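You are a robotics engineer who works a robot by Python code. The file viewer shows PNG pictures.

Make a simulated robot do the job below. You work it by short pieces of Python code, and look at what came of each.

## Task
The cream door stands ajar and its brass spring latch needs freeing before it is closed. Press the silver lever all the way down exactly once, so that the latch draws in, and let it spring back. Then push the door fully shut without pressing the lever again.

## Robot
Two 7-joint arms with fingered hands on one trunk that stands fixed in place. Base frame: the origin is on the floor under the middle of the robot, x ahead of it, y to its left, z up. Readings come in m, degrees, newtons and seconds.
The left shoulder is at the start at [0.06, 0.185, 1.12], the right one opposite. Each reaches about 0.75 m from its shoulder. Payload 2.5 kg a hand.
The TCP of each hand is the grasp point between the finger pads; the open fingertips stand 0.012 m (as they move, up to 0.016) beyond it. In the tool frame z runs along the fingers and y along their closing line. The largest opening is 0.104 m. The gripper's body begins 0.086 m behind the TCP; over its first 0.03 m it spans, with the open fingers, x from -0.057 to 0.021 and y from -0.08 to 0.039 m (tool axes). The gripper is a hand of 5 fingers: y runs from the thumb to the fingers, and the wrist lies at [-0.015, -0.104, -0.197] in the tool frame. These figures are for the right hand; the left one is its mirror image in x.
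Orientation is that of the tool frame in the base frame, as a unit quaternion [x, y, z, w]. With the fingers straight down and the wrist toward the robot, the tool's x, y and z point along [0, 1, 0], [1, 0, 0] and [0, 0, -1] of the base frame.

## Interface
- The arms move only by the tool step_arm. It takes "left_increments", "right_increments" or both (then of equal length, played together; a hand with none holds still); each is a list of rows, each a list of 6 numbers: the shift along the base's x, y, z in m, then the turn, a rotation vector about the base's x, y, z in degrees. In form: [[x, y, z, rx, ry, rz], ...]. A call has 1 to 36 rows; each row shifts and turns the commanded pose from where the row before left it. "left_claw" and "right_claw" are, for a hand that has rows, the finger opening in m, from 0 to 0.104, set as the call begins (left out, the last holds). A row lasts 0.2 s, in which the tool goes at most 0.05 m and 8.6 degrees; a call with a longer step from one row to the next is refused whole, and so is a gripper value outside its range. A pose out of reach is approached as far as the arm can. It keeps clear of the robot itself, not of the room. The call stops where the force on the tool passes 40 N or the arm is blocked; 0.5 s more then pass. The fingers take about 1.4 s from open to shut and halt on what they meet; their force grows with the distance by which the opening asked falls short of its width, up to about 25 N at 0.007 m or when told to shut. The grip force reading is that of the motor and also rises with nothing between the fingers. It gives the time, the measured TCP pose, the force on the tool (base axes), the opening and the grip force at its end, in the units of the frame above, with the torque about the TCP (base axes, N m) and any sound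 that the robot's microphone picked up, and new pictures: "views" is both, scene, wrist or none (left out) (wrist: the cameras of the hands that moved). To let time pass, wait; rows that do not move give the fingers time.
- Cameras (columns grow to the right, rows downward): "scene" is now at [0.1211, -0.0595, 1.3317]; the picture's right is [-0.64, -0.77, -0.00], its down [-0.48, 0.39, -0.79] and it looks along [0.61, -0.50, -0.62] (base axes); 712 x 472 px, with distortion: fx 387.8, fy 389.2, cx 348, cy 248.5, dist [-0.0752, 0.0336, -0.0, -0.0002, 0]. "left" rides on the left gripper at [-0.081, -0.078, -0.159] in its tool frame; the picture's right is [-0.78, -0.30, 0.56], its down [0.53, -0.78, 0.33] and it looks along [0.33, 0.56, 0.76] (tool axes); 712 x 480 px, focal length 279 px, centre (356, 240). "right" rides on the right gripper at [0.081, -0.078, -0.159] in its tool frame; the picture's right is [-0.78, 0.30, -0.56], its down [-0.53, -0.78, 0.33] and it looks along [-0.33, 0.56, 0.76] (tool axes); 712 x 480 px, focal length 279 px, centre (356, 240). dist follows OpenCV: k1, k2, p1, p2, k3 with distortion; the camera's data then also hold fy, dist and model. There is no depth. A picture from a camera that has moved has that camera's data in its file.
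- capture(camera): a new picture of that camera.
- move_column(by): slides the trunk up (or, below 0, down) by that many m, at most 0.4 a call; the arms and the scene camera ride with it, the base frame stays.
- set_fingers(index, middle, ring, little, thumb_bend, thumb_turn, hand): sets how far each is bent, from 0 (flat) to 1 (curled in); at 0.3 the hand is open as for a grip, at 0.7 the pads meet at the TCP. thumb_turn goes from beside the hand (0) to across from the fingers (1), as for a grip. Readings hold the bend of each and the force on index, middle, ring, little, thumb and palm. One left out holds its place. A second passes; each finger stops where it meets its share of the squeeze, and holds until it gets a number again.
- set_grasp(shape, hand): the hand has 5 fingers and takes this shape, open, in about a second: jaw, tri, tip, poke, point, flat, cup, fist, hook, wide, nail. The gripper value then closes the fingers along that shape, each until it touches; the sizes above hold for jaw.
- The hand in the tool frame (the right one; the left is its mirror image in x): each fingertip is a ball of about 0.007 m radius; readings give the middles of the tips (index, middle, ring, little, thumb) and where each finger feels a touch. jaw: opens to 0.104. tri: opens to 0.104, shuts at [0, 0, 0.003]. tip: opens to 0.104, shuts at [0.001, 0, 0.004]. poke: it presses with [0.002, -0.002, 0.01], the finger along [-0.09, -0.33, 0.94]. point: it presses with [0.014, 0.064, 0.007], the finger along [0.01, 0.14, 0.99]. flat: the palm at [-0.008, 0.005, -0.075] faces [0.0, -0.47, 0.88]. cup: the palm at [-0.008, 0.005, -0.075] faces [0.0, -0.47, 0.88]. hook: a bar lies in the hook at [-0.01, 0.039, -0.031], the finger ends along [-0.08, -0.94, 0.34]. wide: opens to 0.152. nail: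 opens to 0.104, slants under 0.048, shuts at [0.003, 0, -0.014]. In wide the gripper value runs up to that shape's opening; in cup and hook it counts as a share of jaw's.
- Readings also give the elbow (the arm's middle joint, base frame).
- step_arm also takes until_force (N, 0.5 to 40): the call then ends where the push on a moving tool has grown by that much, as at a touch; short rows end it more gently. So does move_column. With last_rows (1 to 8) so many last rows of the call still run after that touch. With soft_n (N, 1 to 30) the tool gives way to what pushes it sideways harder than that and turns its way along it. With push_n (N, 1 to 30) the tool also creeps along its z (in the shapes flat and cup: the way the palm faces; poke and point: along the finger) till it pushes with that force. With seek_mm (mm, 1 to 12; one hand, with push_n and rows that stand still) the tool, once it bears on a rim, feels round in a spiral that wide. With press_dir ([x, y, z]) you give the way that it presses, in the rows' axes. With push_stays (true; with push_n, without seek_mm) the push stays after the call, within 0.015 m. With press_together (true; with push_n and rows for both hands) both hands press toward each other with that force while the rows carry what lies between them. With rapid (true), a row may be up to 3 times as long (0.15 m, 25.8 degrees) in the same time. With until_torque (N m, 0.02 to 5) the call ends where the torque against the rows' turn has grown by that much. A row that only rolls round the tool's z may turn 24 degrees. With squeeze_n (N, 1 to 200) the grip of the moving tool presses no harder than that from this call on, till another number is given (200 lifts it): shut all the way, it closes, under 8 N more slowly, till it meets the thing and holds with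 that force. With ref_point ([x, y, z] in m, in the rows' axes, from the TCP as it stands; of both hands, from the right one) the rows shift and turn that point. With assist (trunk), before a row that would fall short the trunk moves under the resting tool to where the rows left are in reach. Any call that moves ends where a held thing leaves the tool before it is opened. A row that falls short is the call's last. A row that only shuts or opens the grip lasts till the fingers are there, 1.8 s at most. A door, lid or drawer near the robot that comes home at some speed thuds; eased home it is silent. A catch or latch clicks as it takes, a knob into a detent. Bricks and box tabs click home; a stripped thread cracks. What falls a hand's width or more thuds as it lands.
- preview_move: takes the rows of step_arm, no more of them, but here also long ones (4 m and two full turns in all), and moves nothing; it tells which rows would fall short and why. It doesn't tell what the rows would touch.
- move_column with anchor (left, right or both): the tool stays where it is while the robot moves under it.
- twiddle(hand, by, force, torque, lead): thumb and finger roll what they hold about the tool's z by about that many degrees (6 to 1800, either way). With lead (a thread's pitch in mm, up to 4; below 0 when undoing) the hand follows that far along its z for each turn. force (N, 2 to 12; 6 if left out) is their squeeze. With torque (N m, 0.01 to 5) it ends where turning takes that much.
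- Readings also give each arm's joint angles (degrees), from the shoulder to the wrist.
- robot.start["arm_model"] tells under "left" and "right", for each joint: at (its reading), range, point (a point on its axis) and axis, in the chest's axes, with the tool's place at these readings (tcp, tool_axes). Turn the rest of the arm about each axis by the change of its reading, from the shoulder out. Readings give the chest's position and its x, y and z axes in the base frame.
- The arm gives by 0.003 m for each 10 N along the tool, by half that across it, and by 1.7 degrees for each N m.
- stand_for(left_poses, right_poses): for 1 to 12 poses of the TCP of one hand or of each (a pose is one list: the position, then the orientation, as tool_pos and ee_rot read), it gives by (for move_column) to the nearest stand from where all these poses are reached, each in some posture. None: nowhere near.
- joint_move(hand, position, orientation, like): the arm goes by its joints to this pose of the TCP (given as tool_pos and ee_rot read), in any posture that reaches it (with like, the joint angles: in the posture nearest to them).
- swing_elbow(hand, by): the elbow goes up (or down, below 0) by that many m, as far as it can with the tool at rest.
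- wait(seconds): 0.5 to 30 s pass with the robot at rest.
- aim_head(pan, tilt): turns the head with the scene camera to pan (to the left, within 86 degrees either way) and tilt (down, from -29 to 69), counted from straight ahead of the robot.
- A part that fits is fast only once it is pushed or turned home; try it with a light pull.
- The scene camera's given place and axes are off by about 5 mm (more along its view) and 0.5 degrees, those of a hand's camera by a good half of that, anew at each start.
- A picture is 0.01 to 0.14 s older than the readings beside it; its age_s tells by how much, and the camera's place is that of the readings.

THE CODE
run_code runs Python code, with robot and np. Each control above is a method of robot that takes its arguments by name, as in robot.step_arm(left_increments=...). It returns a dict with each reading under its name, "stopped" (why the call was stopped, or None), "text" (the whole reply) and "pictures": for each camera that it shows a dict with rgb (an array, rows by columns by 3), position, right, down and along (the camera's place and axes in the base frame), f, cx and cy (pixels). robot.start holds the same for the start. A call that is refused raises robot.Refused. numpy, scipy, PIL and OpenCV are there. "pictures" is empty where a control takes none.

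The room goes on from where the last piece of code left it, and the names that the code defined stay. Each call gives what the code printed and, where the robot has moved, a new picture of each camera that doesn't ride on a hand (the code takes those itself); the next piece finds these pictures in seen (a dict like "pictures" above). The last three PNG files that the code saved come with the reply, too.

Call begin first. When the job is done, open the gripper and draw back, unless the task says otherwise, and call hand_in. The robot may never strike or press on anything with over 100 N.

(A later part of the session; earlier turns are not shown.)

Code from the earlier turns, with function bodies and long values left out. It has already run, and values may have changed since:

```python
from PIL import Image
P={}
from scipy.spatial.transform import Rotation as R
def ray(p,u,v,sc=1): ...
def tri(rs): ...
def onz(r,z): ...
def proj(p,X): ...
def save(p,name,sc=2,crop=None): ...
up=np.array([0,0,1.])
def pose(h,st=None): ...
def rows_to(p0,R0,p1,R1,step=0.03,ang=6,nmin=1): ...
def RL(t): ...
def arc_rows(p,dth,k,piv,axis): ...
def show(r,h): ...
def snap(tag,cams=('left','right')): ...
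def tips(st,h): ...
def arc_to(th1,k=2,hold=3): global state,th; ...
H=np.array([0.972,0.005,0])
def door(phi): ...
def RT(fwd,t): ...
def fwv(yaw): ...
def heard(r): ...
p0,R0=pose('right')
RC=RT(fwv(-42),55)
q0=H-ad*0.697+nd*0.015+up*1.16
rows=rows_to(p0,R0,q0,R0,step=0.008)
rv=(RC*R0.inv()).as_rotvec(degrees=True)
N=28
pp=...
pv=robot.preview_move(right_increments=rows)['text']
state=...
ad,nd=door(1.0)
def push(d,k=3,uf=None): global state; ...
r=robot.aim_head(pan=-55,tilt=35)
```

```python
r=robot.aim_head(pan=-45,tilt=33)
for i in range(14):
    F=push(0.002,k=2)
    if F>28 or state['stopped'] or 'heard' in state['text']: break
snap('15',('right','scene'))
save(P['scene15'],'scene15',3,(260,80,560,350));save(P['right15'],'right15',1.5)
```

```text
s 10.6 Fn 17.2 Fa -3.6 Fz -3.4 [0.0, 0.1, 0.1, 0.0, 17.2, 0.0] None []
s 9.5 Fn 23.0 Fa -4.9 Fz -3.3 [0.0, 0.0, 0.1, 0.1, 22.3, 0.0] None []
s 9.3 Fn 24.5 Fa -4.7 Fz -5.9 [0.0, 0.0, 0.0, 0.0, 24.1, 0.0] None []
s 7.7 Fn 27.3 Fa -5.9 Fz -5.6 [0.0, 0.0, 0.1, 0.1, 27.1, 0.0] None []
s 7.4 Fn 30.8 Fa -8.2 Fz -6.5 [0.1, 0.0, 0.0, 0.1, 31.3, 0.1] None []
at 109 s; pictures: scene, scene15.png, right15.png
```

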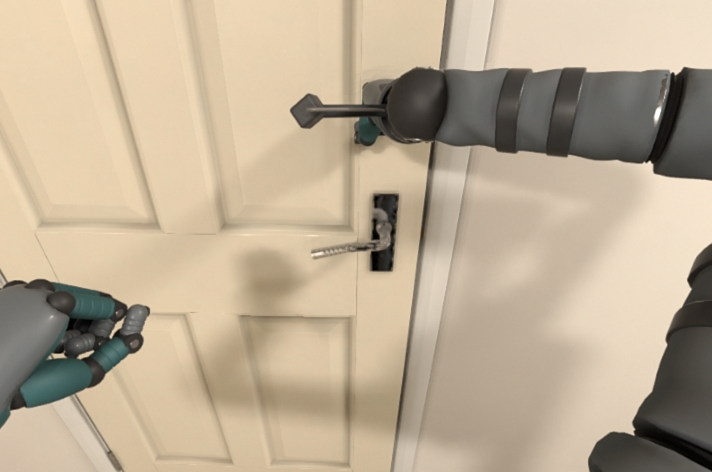

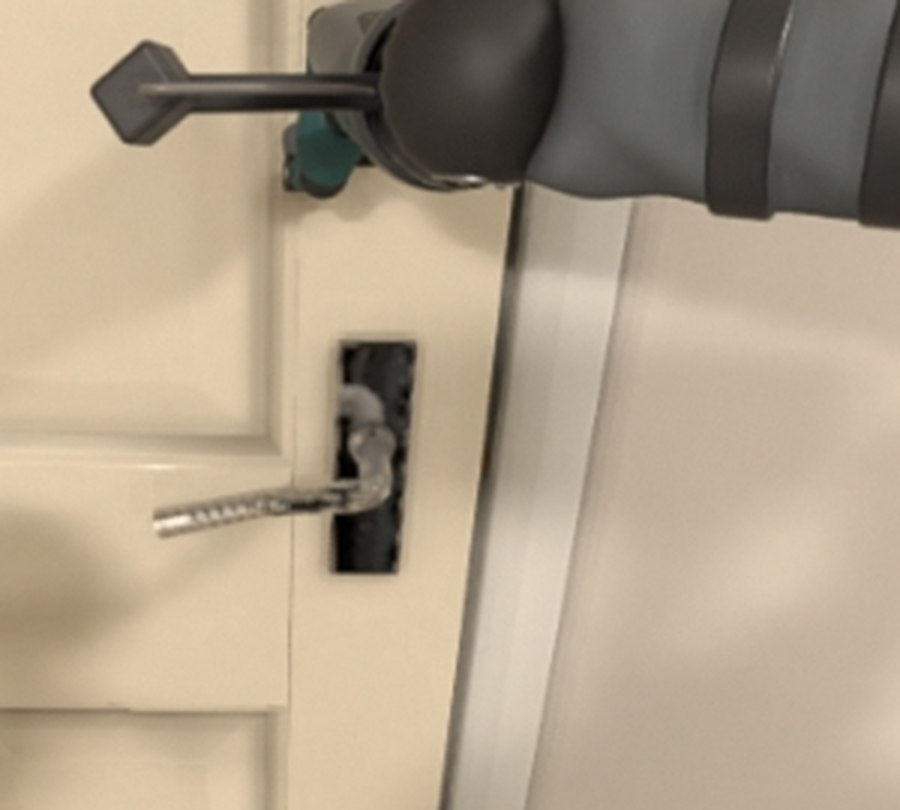

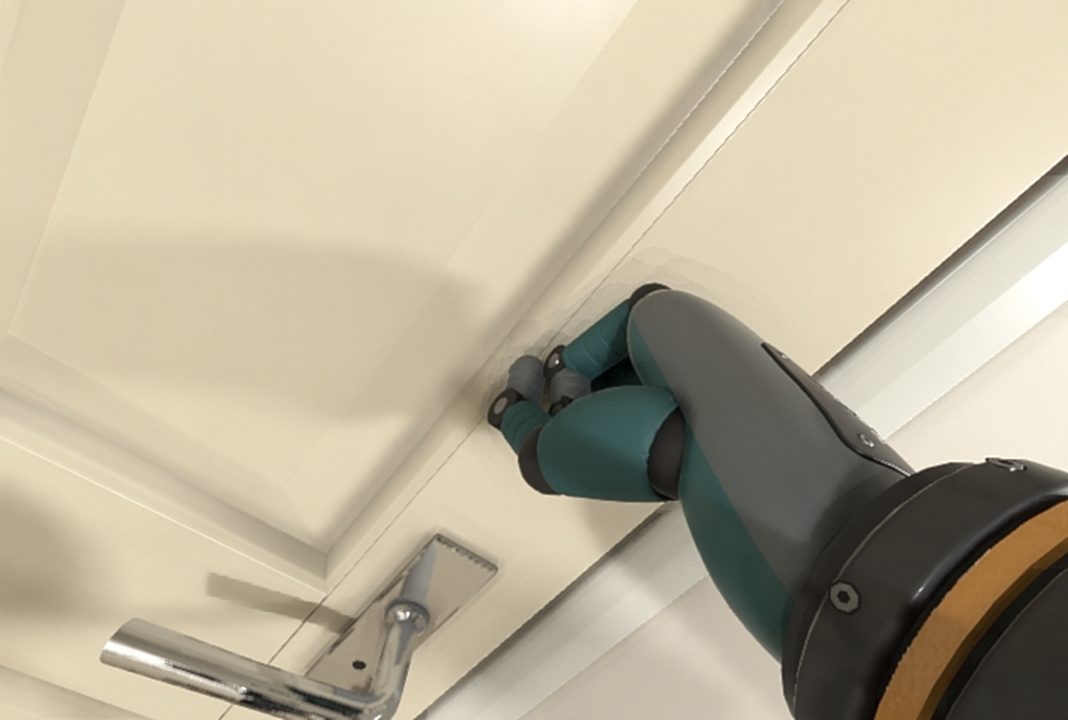

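```python
def lever_angle_img(p): 
    return p
def push2(d,da=0,dz=0,k=2):
    global state
    v=(-nd*d+ad*da+up*dz)/k
    state=robot.step_arm(right_increments=[list(map(float,np.r_[v,0,0,0]))]*k+[[0]*6]*3)
    p,Q=pose('right');F=np.array(state.get('right_mean force',state['right_contact_force']))
    print(f"s {(p-H)@door(0)[1]*1000:.1f} Fn {F@nd:.1f} Fa {F@ad:.1f} Fz {F[2]:.1f} |F| {np.linalg.norm(F):.1f}",state['right_finger forces'],state['stopped'],[l for l in state['text'].split('\n') if 'heard' in l])
    return F
ims=[P['scene15']['rgb']]
F=push2(0.0,-0.002,-0.0015)
ims.append(robot.capture(camera='scene')['pictures']['scene']['rgb'])
for i in range(10):
    if np.linalg.norm(F)>35 or state['stopped'] or 'heard' in state['text']: break
    F=push2(0.0012,np.clip((F@ad)*0.00015,-0.001,0.001),np.clip(F[2]*0.00015,-0.001,0.001))
    ims.append(robot.capture(camera='scene')['pictures']['scene']['rgb'])
W=[np.array(Image.fromarray(i[185:295,295:445]).resize((450,330),Image.LANCZOS)) for i in ims]
while len(W)%3: W.append(W[0]*0)
Image.fromarray(np.vstack([np.hstack(W[i:i+3]) for i in range(0,len(W),3)])).save('cmp.png')
```

```text
s 6.2 Fn 29.1 Fa -6.4 Fz -6.1 |F| 30.5 [0.0, 0.0, 0.0, 0.0, 29.0, 0.0] None []
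s 7.6 Fn 32.1 Fa -4.8 Fz -6.0 |F| 33.0 [0.0, 0.1, 0.0, 0.0, 32.1, 0.1] None []
s 7.0 Fn 33.3 Fa -4.2 Fz -6.7 |F| 34.2 [0.1, 0.0, 0.0, 0.0, 32.9, 0.1] None []
s 5.1 Fn 33.5 Fa -2.4 Fz -5.4 |F| 34.0 [0.1, 0.0, 0.1, 0.0, 33.1, 0.1] None []
s 3.5 Fn 36.4 Fa -1.5 Fz -4.7 |F| 36.7 [0.0, 0.0, 0.0, 0.1, 36.6, 0.0] None []
at 115 s; pictures: scene, cmp.png
```

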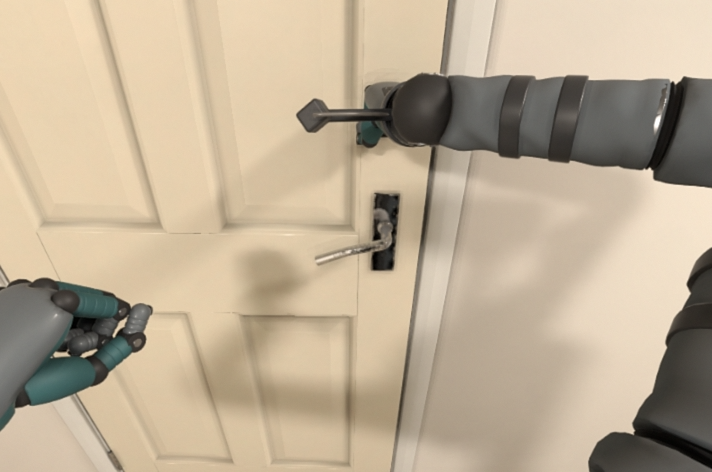

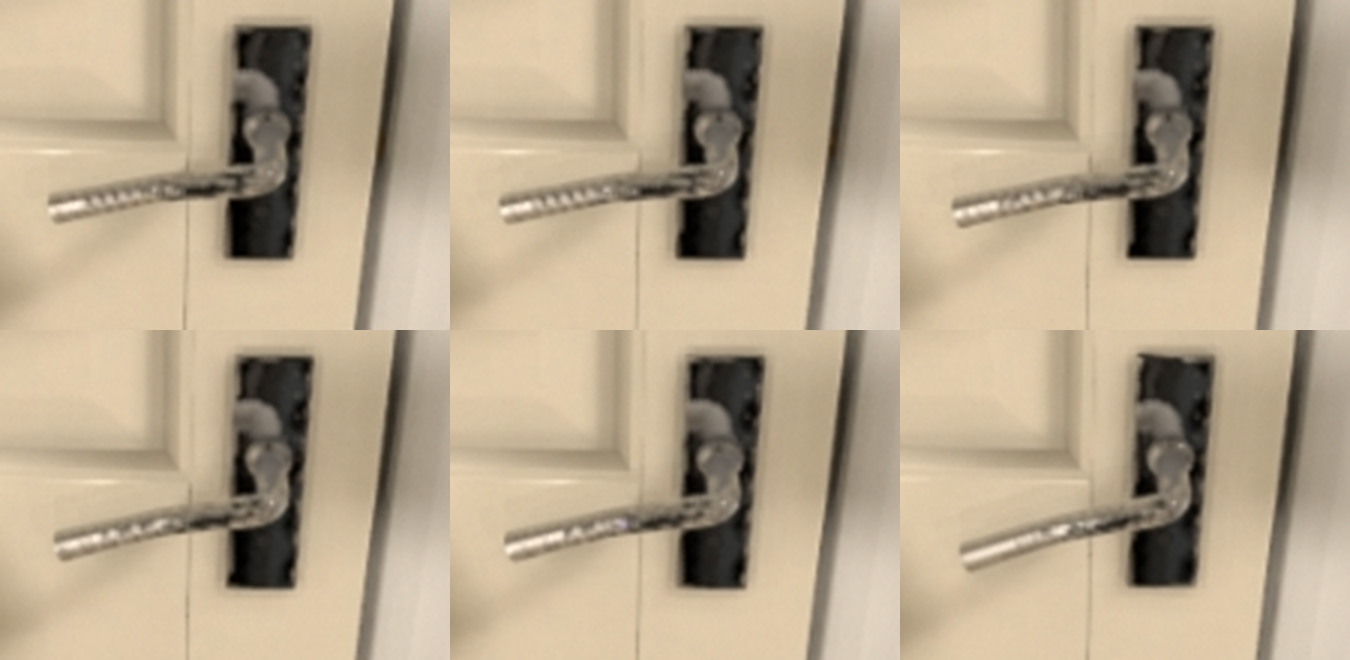

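```python
P['s16']=seen['scene']
def onplane(r,p0,nn):
    o,d=r; return o+d*((p0-o)@nn)/(d@nn)
ad0,nd0=door(0)
def levang(p,tip,elb,s=0.048):
    A=onplane(ray(p,*tip),H+nd0*(s-0.004),nd0);B=onplane(ray(p,*elb),H+nd0*s,nd0);d=A-B
    return np.degrees(np.arctan2(-d[2],d@ad0)),np.linalg.norm(d)
print('rest',levang(P['scene14'],(347.5,203.7),(421,206.5)))
print('31N',levang(P['scene15'],(311.5,254.3),(384,244)))
print('36N',levang(P['s16'],(315.8,261),(385,243)))
def crop(p,c,w=24,sc=10):
    return np.array(Image.fromarray(p['rgb'][c[1]-w:c[1]+w,c[0]-w:c[0]+w]).resize((2*w*sc,2*w*sc),Image.BICUBIC))
row1=np.hstack([crop(P['right0'],(225,299)),crop(P['right1'],(233,245)),crop(P['right10'],(308,249))])
row2=np.hstack([crop(P['left3'],(568,213)),crop(P['left4'],(564,241)),crop(P['scene0'],(458,307))])
Image.fromarray(np.vstack([row1,row2])).save('latch.png')
r=robot.wait(seconds=3); print(r['right_mean force'] if 'right_mean force' in r else r['right_contact_force'],r['right_tool_pos'],r.get('right_touch'),r['right_joint angles']);heard(r); state=r
```

```text
rest (np.float64(2.1763557437917433), np.float64(0.11328451650579274))
31N (np.float64(10.7828627048749), np.float64(0.1170803071821402))
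36N (np.float64(18.53613136450064), np.float64(0.11652904725717975))
[-25.28, 24.49, -4.01] [0.4786, -0.4828, 1.1571] [None, None, None, None, [0.0157, 0.0238, -0.0153]] [5.4, 121.6, -1.2, 106.6, 49.4, -54.0, 82.7]
[]
at 118 s; pictures: scene, latch.png
```

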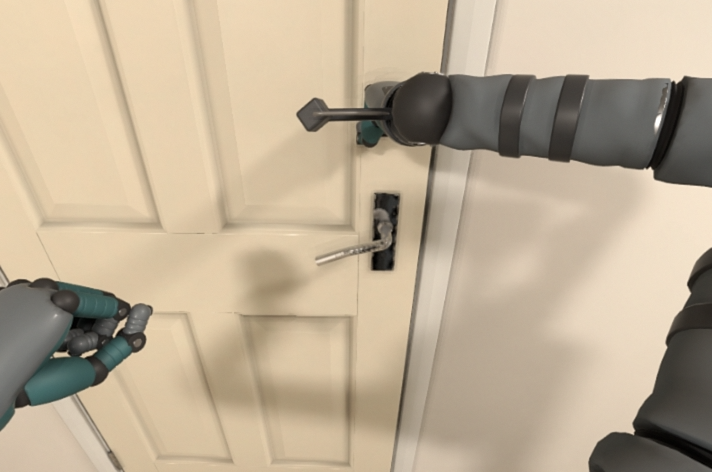

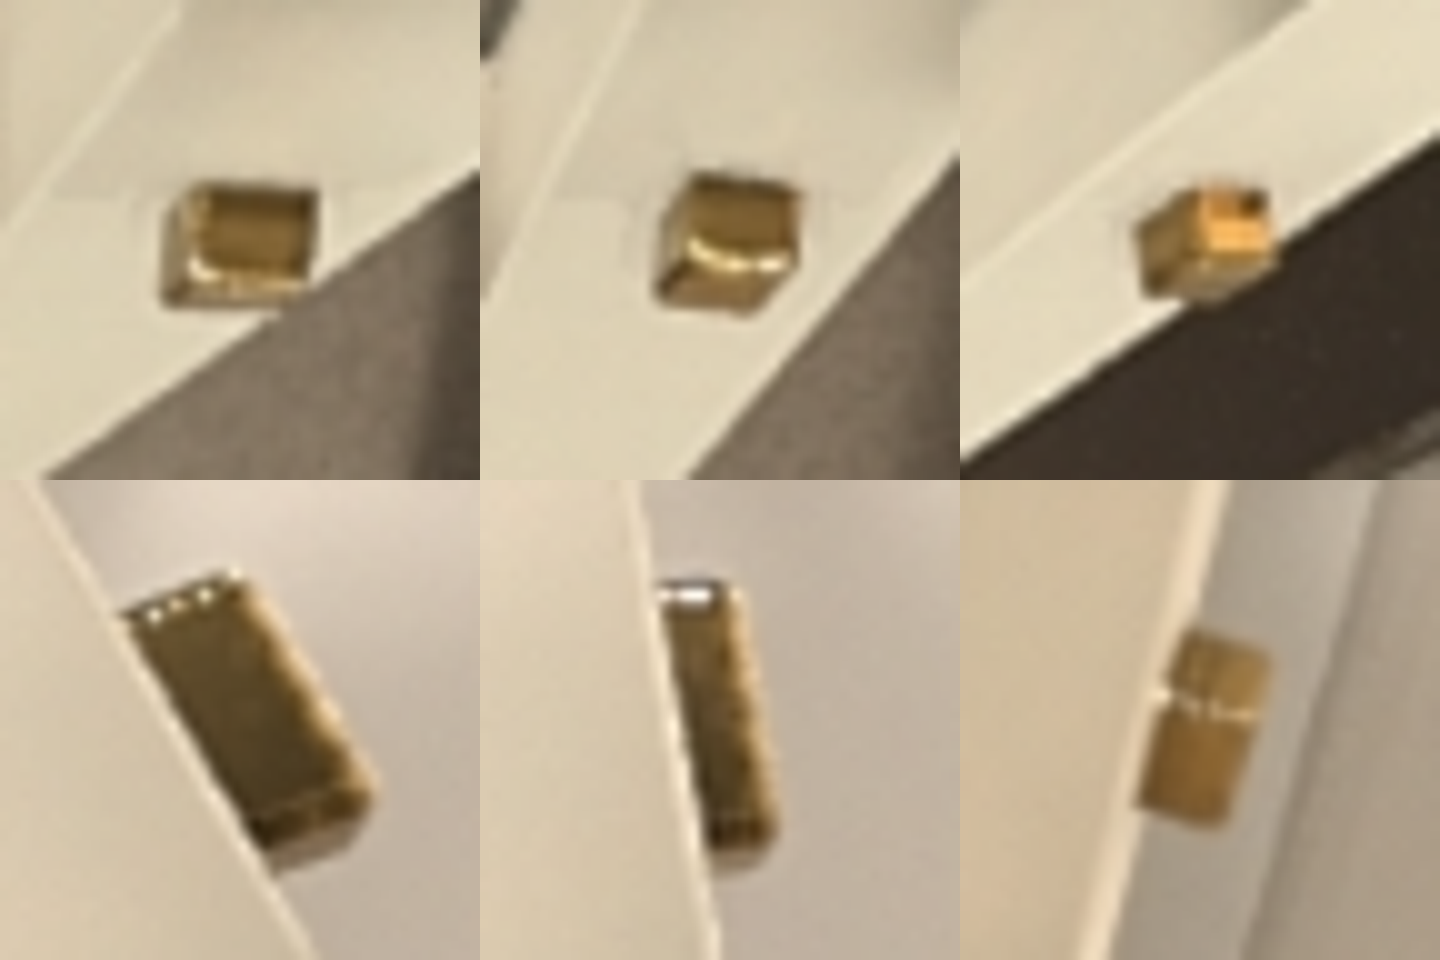

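```python
F=np.array(state['right_mean force'])
ims=[]
for i in range(9):
    F=push2(0.0008,np.clip((F@ad)*0.00015,-0.001,0.001),np.clip(F[2]*0.0002,-0.001,0.001))
    ims.append(robot.capture(camera='scene')['pictures']['scene']['rgb'])
    if np.linalg.norm(F)>37.3 or state['stopped'] or 'heard' in state['text']: break
W=[np.array(Image.fromarray(i[185:295,295:445]).resize((450,330),Image.LANCZOS)) for i in ims]
while len(W)%3: W.append(W[0]*0)
Image.fromarray(np.vstack([np.hstack(W[i:i+3]) for i in range(0,len(W),3)])).save('cmp.png')
```

```text
s 3.8 Fn 36.1 Fa -1.0 Fz -3.4 |F| 36.3 [0.1, 0.1, 0.1, 0.0, 36.0, 0.1] None []
s 3.5 Fn 38.0 Fa -1.6 Fz -3.0 |F| 38.1 [0.1, 0.0, 0.1, 0.0, 38.0, 0.0] None []
at 121 s; pictures: scene, cmp.png
```

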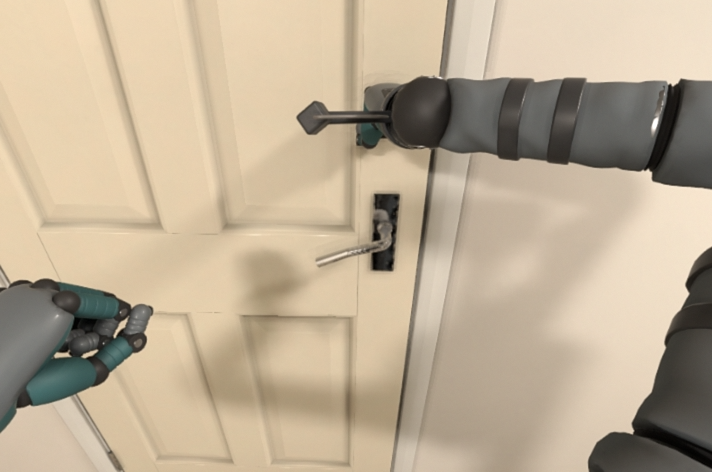

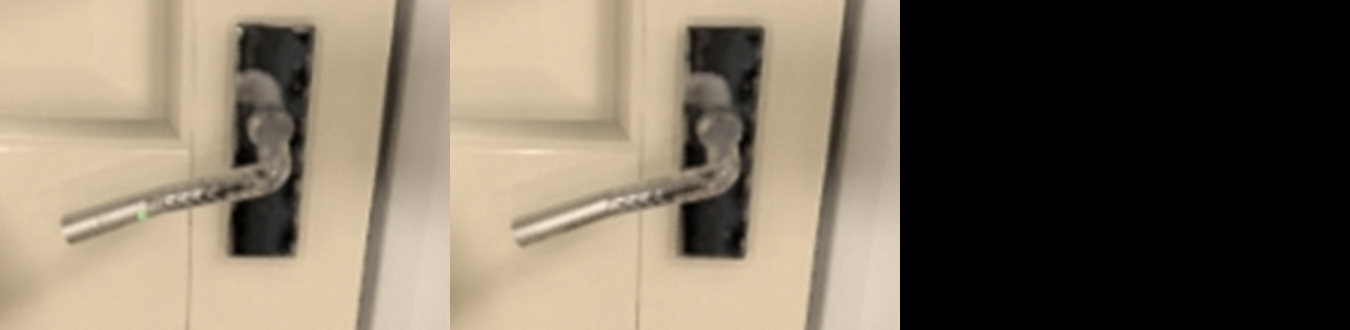

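```python
for i in range(5):
    F=push2(-0.002,0,np.clip(F[2]*0.0002,-0.001,0.001))
    if F@nd<20: break
snap('17',('right','scene'))
p,Q=pose('right'); tc=p+Q.apply(state['right_touch'][4]); print('thumb r,s',-(tc-H)@ad0,(tc-H)@nd0,'tcp r',-(p-H)@ad0)
sd=(tc-H)@nd0
save(P['right17'],'right17',2);save(P['scene17'],'scene17',3,(260,80,560,350))
for k,uv in (('right17',(400,405)),('right17',(620,187))):
    x=onplane(ray(P[k],*uv),H+nd0*sd,nd0);print(-(x-H)@ad0,x[2])
```

```text
s 3.7 Fn 33.6 Fa 0.4 Fz -2.6 |F| 33.8 [0.0, 0.0, 0.1, 0.0, 32.8, 0.0] None []
s 4.2 Fn 29.2 Fa 1.3 Fz -0.5 |F| 29.2 [0.0, 0.1, 0.0, 0.0, 28.6, 0.0] None []
s 3.4 Fn 24.3 Fa 1.7 Fz 1.2 |F| 24.4 [0.1, 0.0, 0.1, 0.0, 23.8, 0.0] None []
s 3.3 Fn 21.5 Fa 2.6 Fz 2.6 |F| 21.8 [0.1, 0.1, 0.1, 0.1, 20.5, 0.0] None []
s 3.5 Fn 15.5 Fa 4.0 Fz 3.0 |F| 16.3 [0.0, 0.1, 0.0, 0.0, 15.2, 0.0] None []
thumb r,s 0.6775684088670361 -0.006947623624514568 tcp r 0.6946617018376643
0.8102891269314405 1.0836691655604151
0.786596282566647 1.3193183746318589
at 127 s; pictures: scene, right17.png, scene17.png
```

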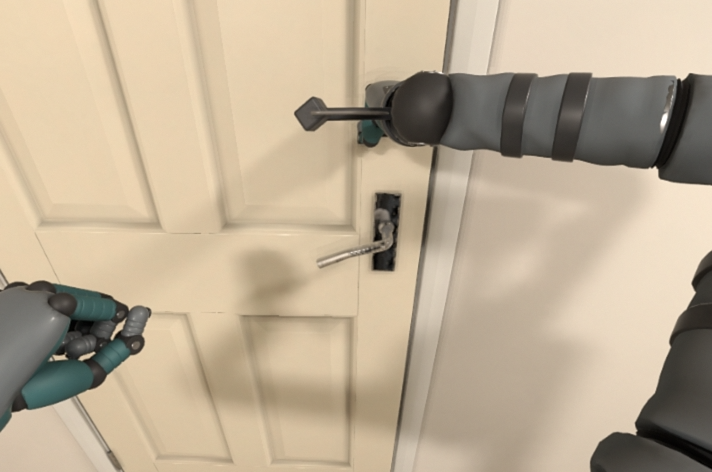

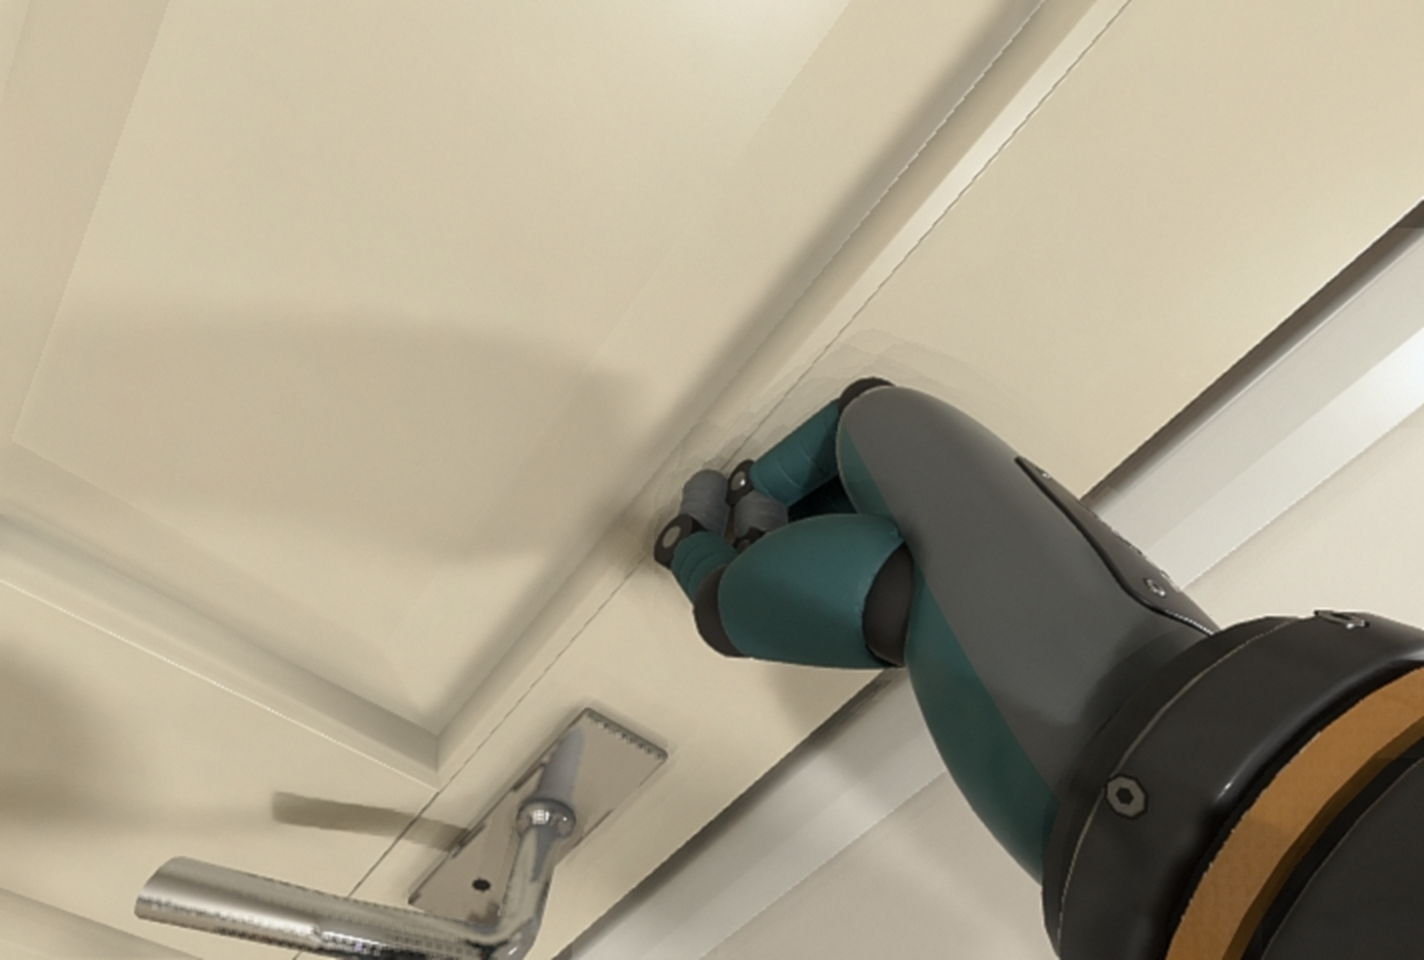

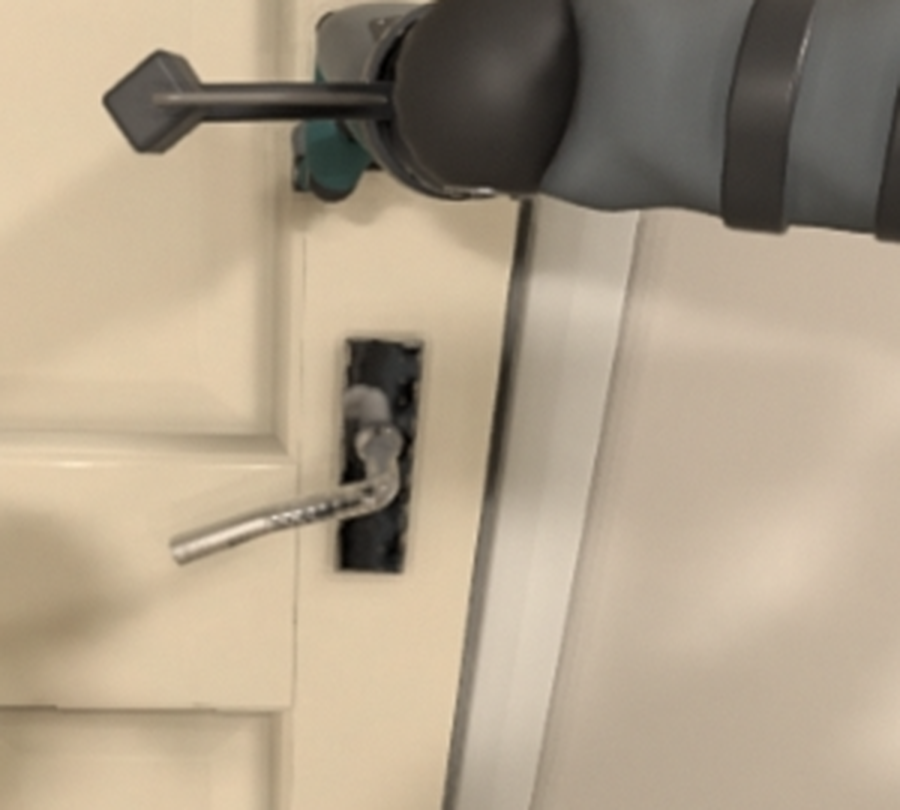

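```python
for uv in ((1090,492),(1423,198),(800,741),(555,958)):
    x=onplane(ray(P['right17'],*uv,2),H+nd0*sd,nd0);print(round(-(x-H)@ad0,4),round(x[2],3))
def sc(): return robot.capture(camera='scene')['pictures']['scene']['rgb']
def sheet(ims):
    W=[np.array(Image.fromarray(i[185:295,295:445]).resize((450,330),Image.LANCZOS)) for i in ims]
    while len(W)%3: W.append(W[0]*0)
    Image.fromarray(np.vstack([np.hstack(W[i:i+3]) for i in range(0,len(W),3)])).save('cmp.png')
ims=[P['scene17']['rgb']]
for i in range(2):
    F=push2(-0.0015,0,0); ims.append(sc())
    if F@nd<9: break
sheet(ims)
```

```text
0.7825 1.263
0.7815 1.381
0.7811 1.115
0.7825 0.924
s 4.9 Fn 12.6 Fa 3.3 Fz 3.4 |F| 13.5 [0.1, 0.0, 0.0, 0.1, 10.9, 0.0] None []
s 5.5 Fn 8.4 Fa 1.8 Fz 2.8 |F| 9.1 [0.0, 0.1, 0.0, 0.1, 8.6, 0.1] None []
at 129 s; pictures: scene, cmp.png
```

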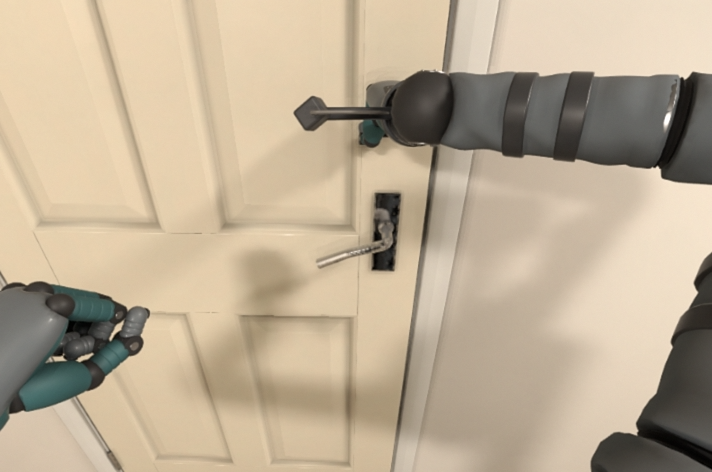

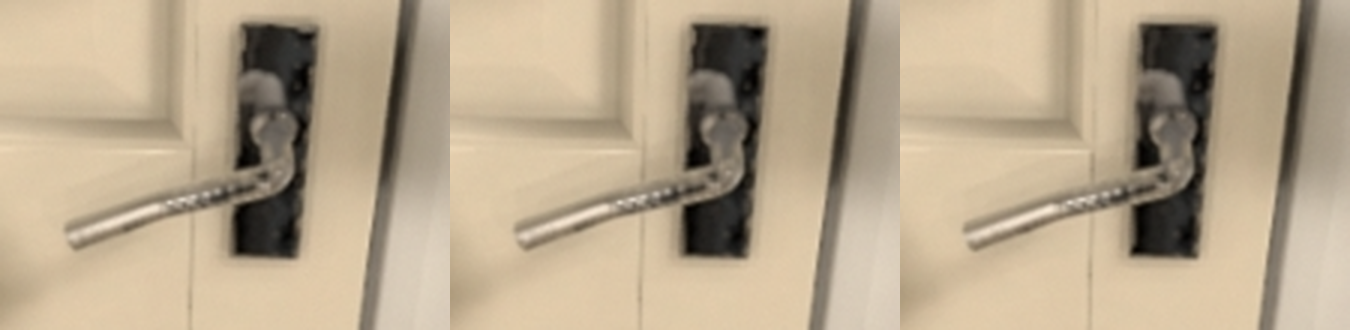

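```python
ims=[sc()]
for i in range(2):
    F=push2(-0.001,0.0005,0.0005); ims.append(sc())
    if F@nd<4: break
sheet(ims)
```

```text
s 5.4 Fn 6.2 Fa 1.6 Fz 1.7 |F| 6.7 [0.0, 0.0, 0.1, 0.0, 6.2, 0.0] None []
s 5.5 Fn 6.1 Fa 1.2 Fz 1.2 |F| 6.4 [0.0, 0.0, 0.0, 0.1, 5.7, 0.1] None []
at 131 s; pictures: scene, cmp.png
```

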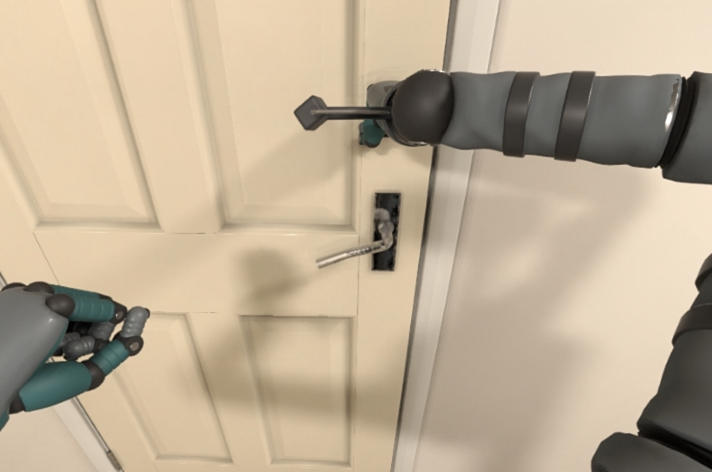

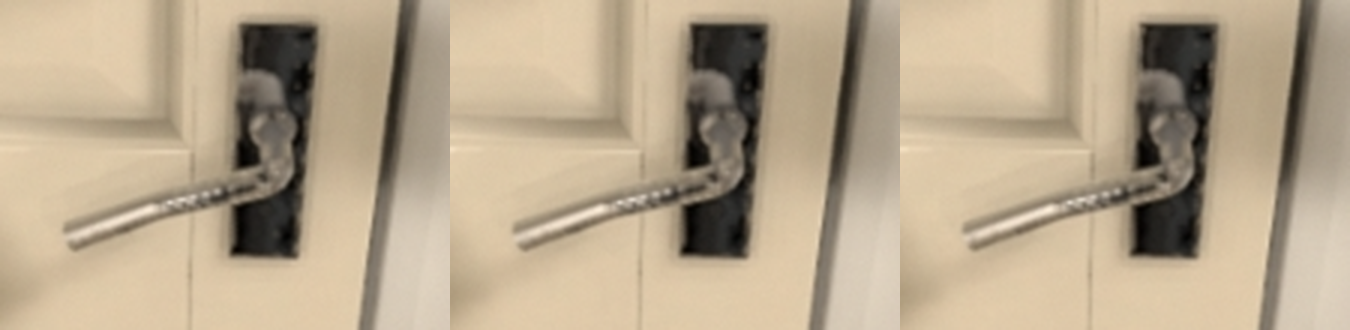

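```python
def contacts():
    p,Q=pose('right');out=[]
    for i,t in enumerate(state.get('right_touch') or []):
        if t is not None:
            x=p+Q.apply(t); out.append((i,x,state['right_finger forces'][i]))
    return out
def roll_step(dyaw,slide,Fdes=10,dpitch=0):
    global state
    p,Q=pose('right');F=np.array(state.get('right_mean force',state['right_contact_force']))
    cs=contacts(); pv=min(cs,key=lambda c:(c[1]-H)@ad0)[1] if cs else p
    rv=up*dyaw+ad0*dpitch
    dp=pv+R.from_rotvec(rv,degrees=True).apply(p-pv)-p-ad0*slide-nd*np.clip((Fdes-F@nd)/3000,-0.003,0.0015)+up*np.clip(F[2]*0.0002,-0.001,0.001)
    state=robot.step_arm(right_increments=[list(map(float,np.r_[dp/3,rv/3]))]*3+[[0]*6]*3)
    p,Q=pose('right');F=np.array(state.get('right_mean force',state['right_contact_force']))
    xx=Q.apply([1,0,0]); yaw=np.degrees(np.arctan2(-xx[0],xx[1]))
    print(f"yaw {yaw:.1f} r {-(p-H)@ad0:.3f} s {(p-H)@nd0*1000:.1f} Fn {F@nd:.1f} Fa {F@ad:.1f} Fz {F[2]:.1f}",[(i,round(float(-(x-H)@ad0),3),round(float((x-H)@nd0),4),round(float(x[2]),3),ff) for i,x,ff in contacts()],state['right_torque'],state['stopped'],[l for l in state['text'].split('\n') if 'heard' in l])
    return F
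p,Q=pose('right')
print(robot.preview_move(right_increments=[list(map(float,np.r_[-ad0*0.003,0,0,4]))]*7)['text'])
F=roll_step(0,0)
for i in range(8):
    F=roll_step(2.5,0.0)
    if np.linalg.norm(F)>25 or state['stopped']: break
snap('18',('right','scene','left'))
save(P['right18'],'right18',1.5);save(P['scene18'],'scene18',3,(260,40,560,310));save(P['left18'],'left18',4,(350,30,600,280))
```

```text
every row is in reach
right fingertips at the last pose, as now bent (base frame): [[0.425, -0.489, 1.198], [0.42, -0.502, 1.195], [0.411, -0.516, 1.199], [0.406, -0.527, 1.202], [0.468, -0.485, 1.18]]
yaw -41.5 r 0.699 s 5.4 Fn 5.9 Fa 1.0 Fz 1.3 [(4, 0.681, -0.0059, 1.179, 6.2)] [-0.11, -0.09, 0.14] None []
yaw -39.3 r 0.698 s 4.0 Fn 10.6 Fa -1.0 Fz 0.8 [(4, 0.682, -0.0062, 1.18, 11.6)] [-0.16, -0.18, 0.2] None []
yaw -36.7 r 0.700 s 2.8 Fn 12.6 Fa -2.0 Fz -0.4 [(1, 0.709, -0.0082, 1.194, 2.0), (4, 0.682, -0.0071, 1.18, 10.4)] [-0.18, -0.24, 0.17] None []
yaw -34.3 r 0.699 s 2.6 Fn 11.9 Fa -0.5 Fz -0.0 [(1, 0.709, -0.0068, 1.193, 9.3), (4, 0.682, -0.0064, 1.181, 2.5)] [-0.31, -0.27, -0.1] None []
yaw -32.2 r 0.699 s 3.8 Fn 10.6 Fa 0.8 Fz -1.7 [(1, 0.709, -0.0068, 1.194, 11.1)] [-0.3, -0.32, -0.1] None []
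yaw -29.2 r 0.700 s 6.1 Fn 10.0 Fa 0.6 Fz -1.8 [(1, 0.71, -0.0059, 1.193, 9.8)] [-0.24, -0.25, -0.06] None []
yaw -26.7 r 0.700 s 6.4 Fn 8.9 Fa 2.1 Fz 0.1 [(1, 0.709, -0.0043, 1.194, 8.9)] [-0.34, -0.16, -0.06] None []
yaw -24.5 r 0.701 s 5.4 Fn 6.8 Fa 1.3 Fz 0.9 [(1, 0.71, -0.0071, 1.193, 6.2)] [-0.23, -0.15, -0.05] None []
yaw -22.2 r 0.701 s 6.1 Fn 11.2 Fa 0.1 Fz 0.1 [(1, 0.711, -0.0047, 1.194, 7.7), (2, 0.73, -0.0058, 1.195, 5.5)] [-0.3, -0.39, -0.24] None []
at 144 s; pictures: scene, right18.png, scene18.png, left18.png
```

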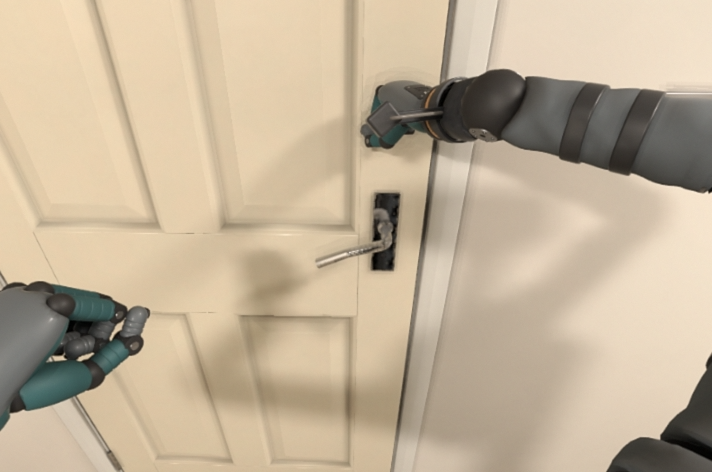

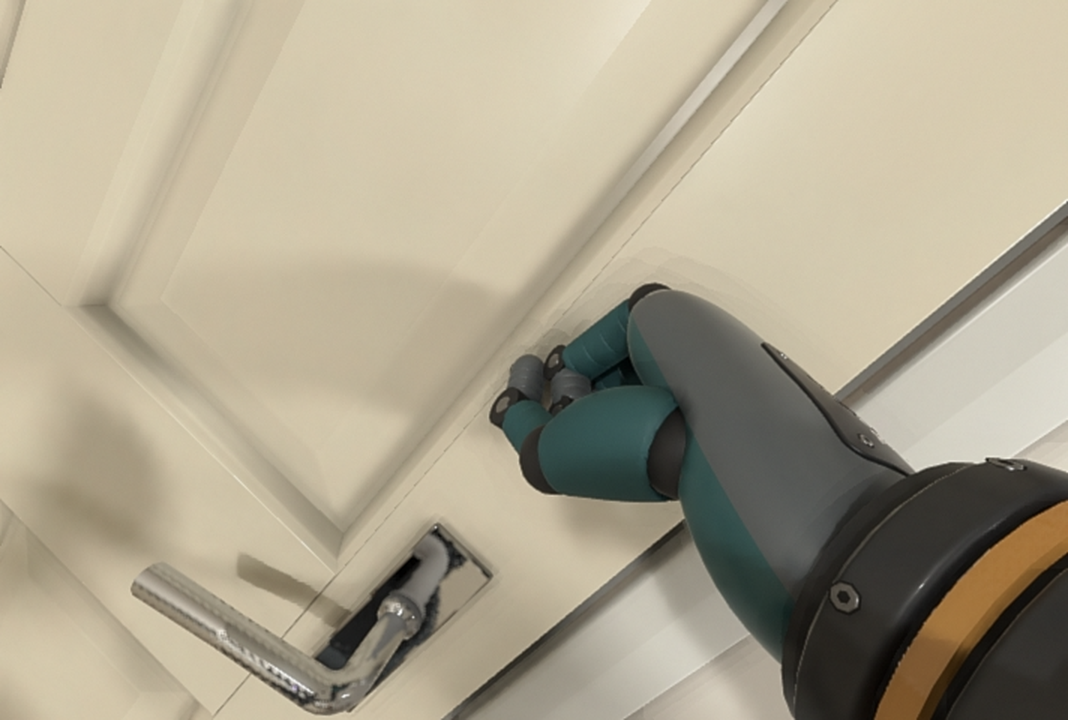

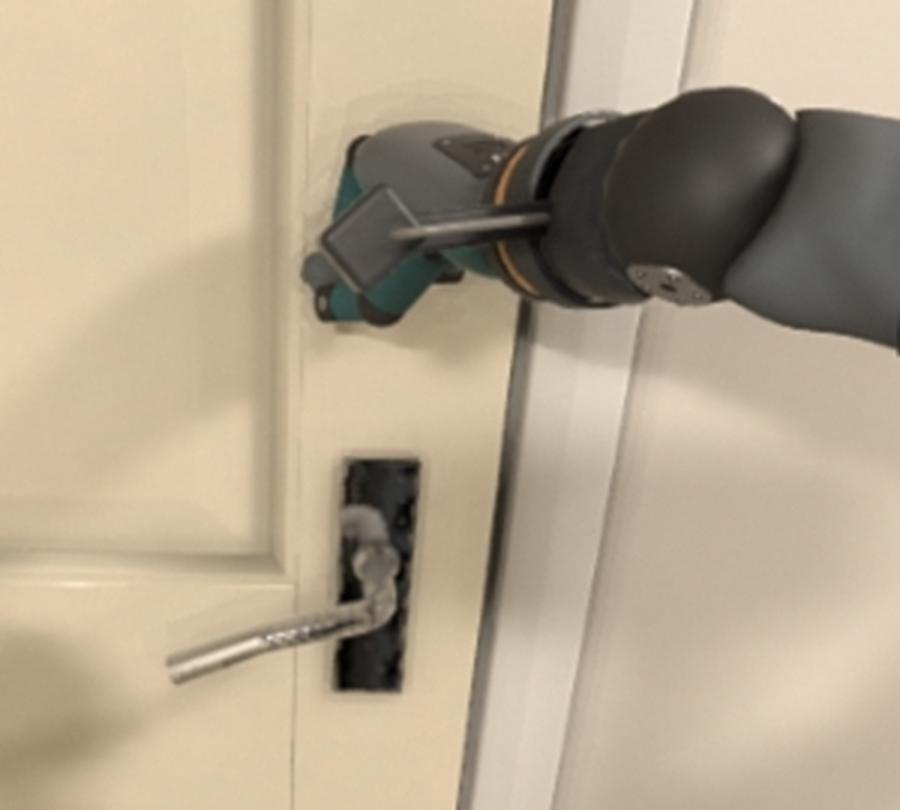

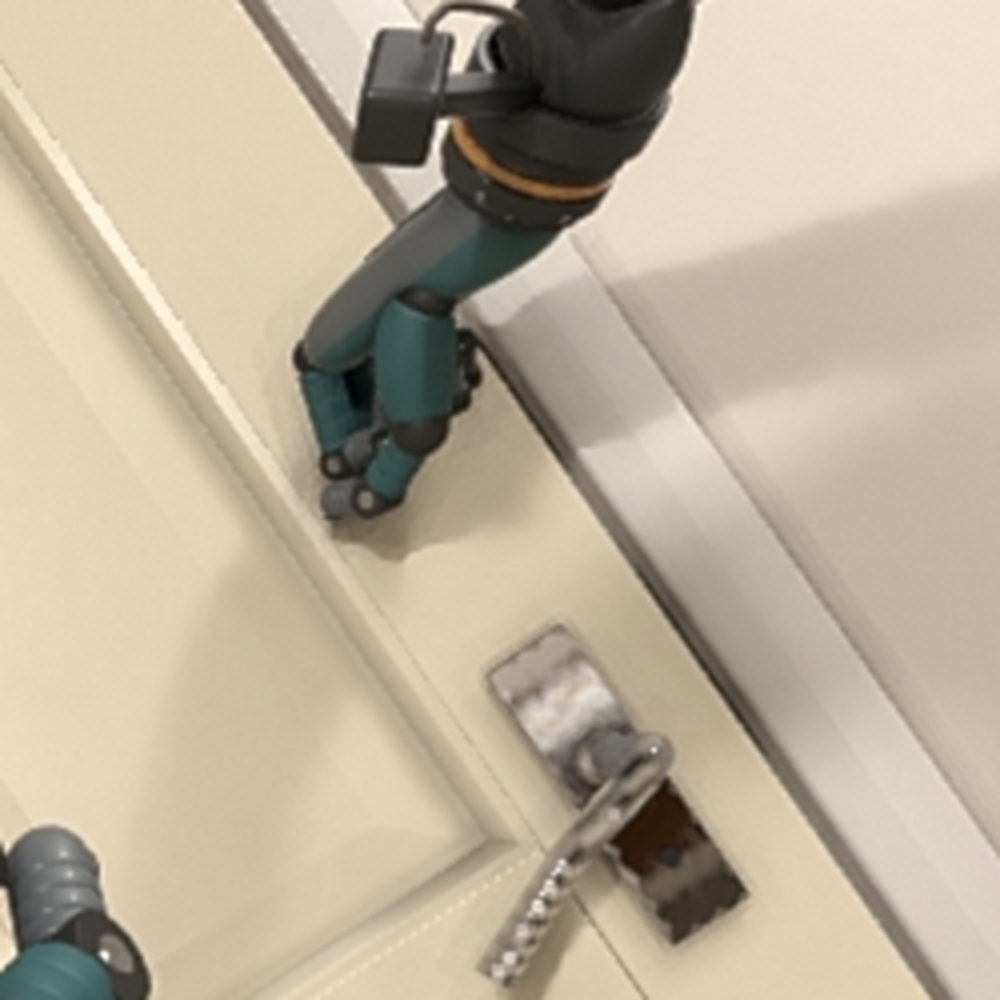

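```python
for i in range(7):
    F=roll_step(0,0.003,Fdes=9)
    if np.linalg.norm(F)>25 or state['stopped']: break
    p,Q=pose('right')
    if -(p-H)@ad0>0.7175: break
for i in range(3):
    F=roll_step(2.5,-np.clip((F@ad)*0.0002,-0.001,0.001),Fdes=11)
    if np.linalg.norm(F)>25 or state['stopped'] or any(c[0]==3 for c in contacts()): break
snap('19',('scene','left'))
save(P['scene19'],'scene19',3,(260,40,560,310));save(P['left19'],'left19',4,(350,30,600,280))
print(state['right_elbow'],state['right_joint angles'])
```

```text
yaw -21.9 r 0.702 s 7.2 Fn 13.5 Fa 4.0 Fz -2.8 [(1, 0.712, -0.0061, 1.193, 4.1), (2, 0.731, -0.0057, 1.195, 8.9)] [-0.37, -0.27, -0.24] None []
yaw -21.9 r 0.708 s 5.4 Fn 8.9 Fa 3.0 Fz 0.5 [(2, 0.737, -0.007, 1.195, 8.7)] [-0.31, -0.18, -0.2] None []
yaw -22.1 r 0.711 s 6.6 Fn 7.3 Fa 2.5 Fz -0.4 [(1, 0.72, -0.0067, 1.195, 0.4), (2, 0.74, -0.006, 1.196, 6.9)] [-0.27, -0.15, -0.19] None []
yaw -22.1 r 0.714 s 6.4 Fn 7.3 Fa 2.4 Fz 0.4 [(2, 0.743, -0.0064, 1.196, 7.2)] [-0.31, -0.12, -0.19] None []
yaw -22.0 r 0.716 s 6.6 Fn 9.4 Fa 3.7 Fz -0.6 [(1, 0.725, -0.006, 1.192, 1.1), (2, 0.746, -0.0061, 1.194, 8.1)] [-0.32, -0.14, -0.2] None []
yaw -22.1 r 0.718 s 7.2 Fn 11.6 Fa 4.0 Fz -0.8 [(2, 0.747, -0.0046, 1.195, 10.7)] [-0.41, -0.18, -0.29] None []
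yaw -19.8 r 0.720 s 7.0 Fn 10.6 Fa 2.4 Fz -1.3 [(2, 0.749, -0.0055, 1.194, 10.9)] [-0.31, -0.24, -0.3] None []
yaw -17.4 r 0.720 s 9.7 Fn 11.8 Fa 2.2 Fz -1.6 [(2, 0.748, -0.0059, 1.196, 11.5)] [-0.31, -0.27, -0.29] None []
yaw -14.8 r 0.721 s 9.3 Fn 11.4 Fa 0.9 Fz 0.2 [(2, 0.749, -0.006, 1.193, 10.7)] [-0.3, -0.23, -0.29] None []
[0.0043, -0.4244, 1.2416] [32.0, 121.2, -29.3, 100.9, 89.6, -21.0, 28.2]
at 156 s; pictures: scene, scene19.png, left19.png
```

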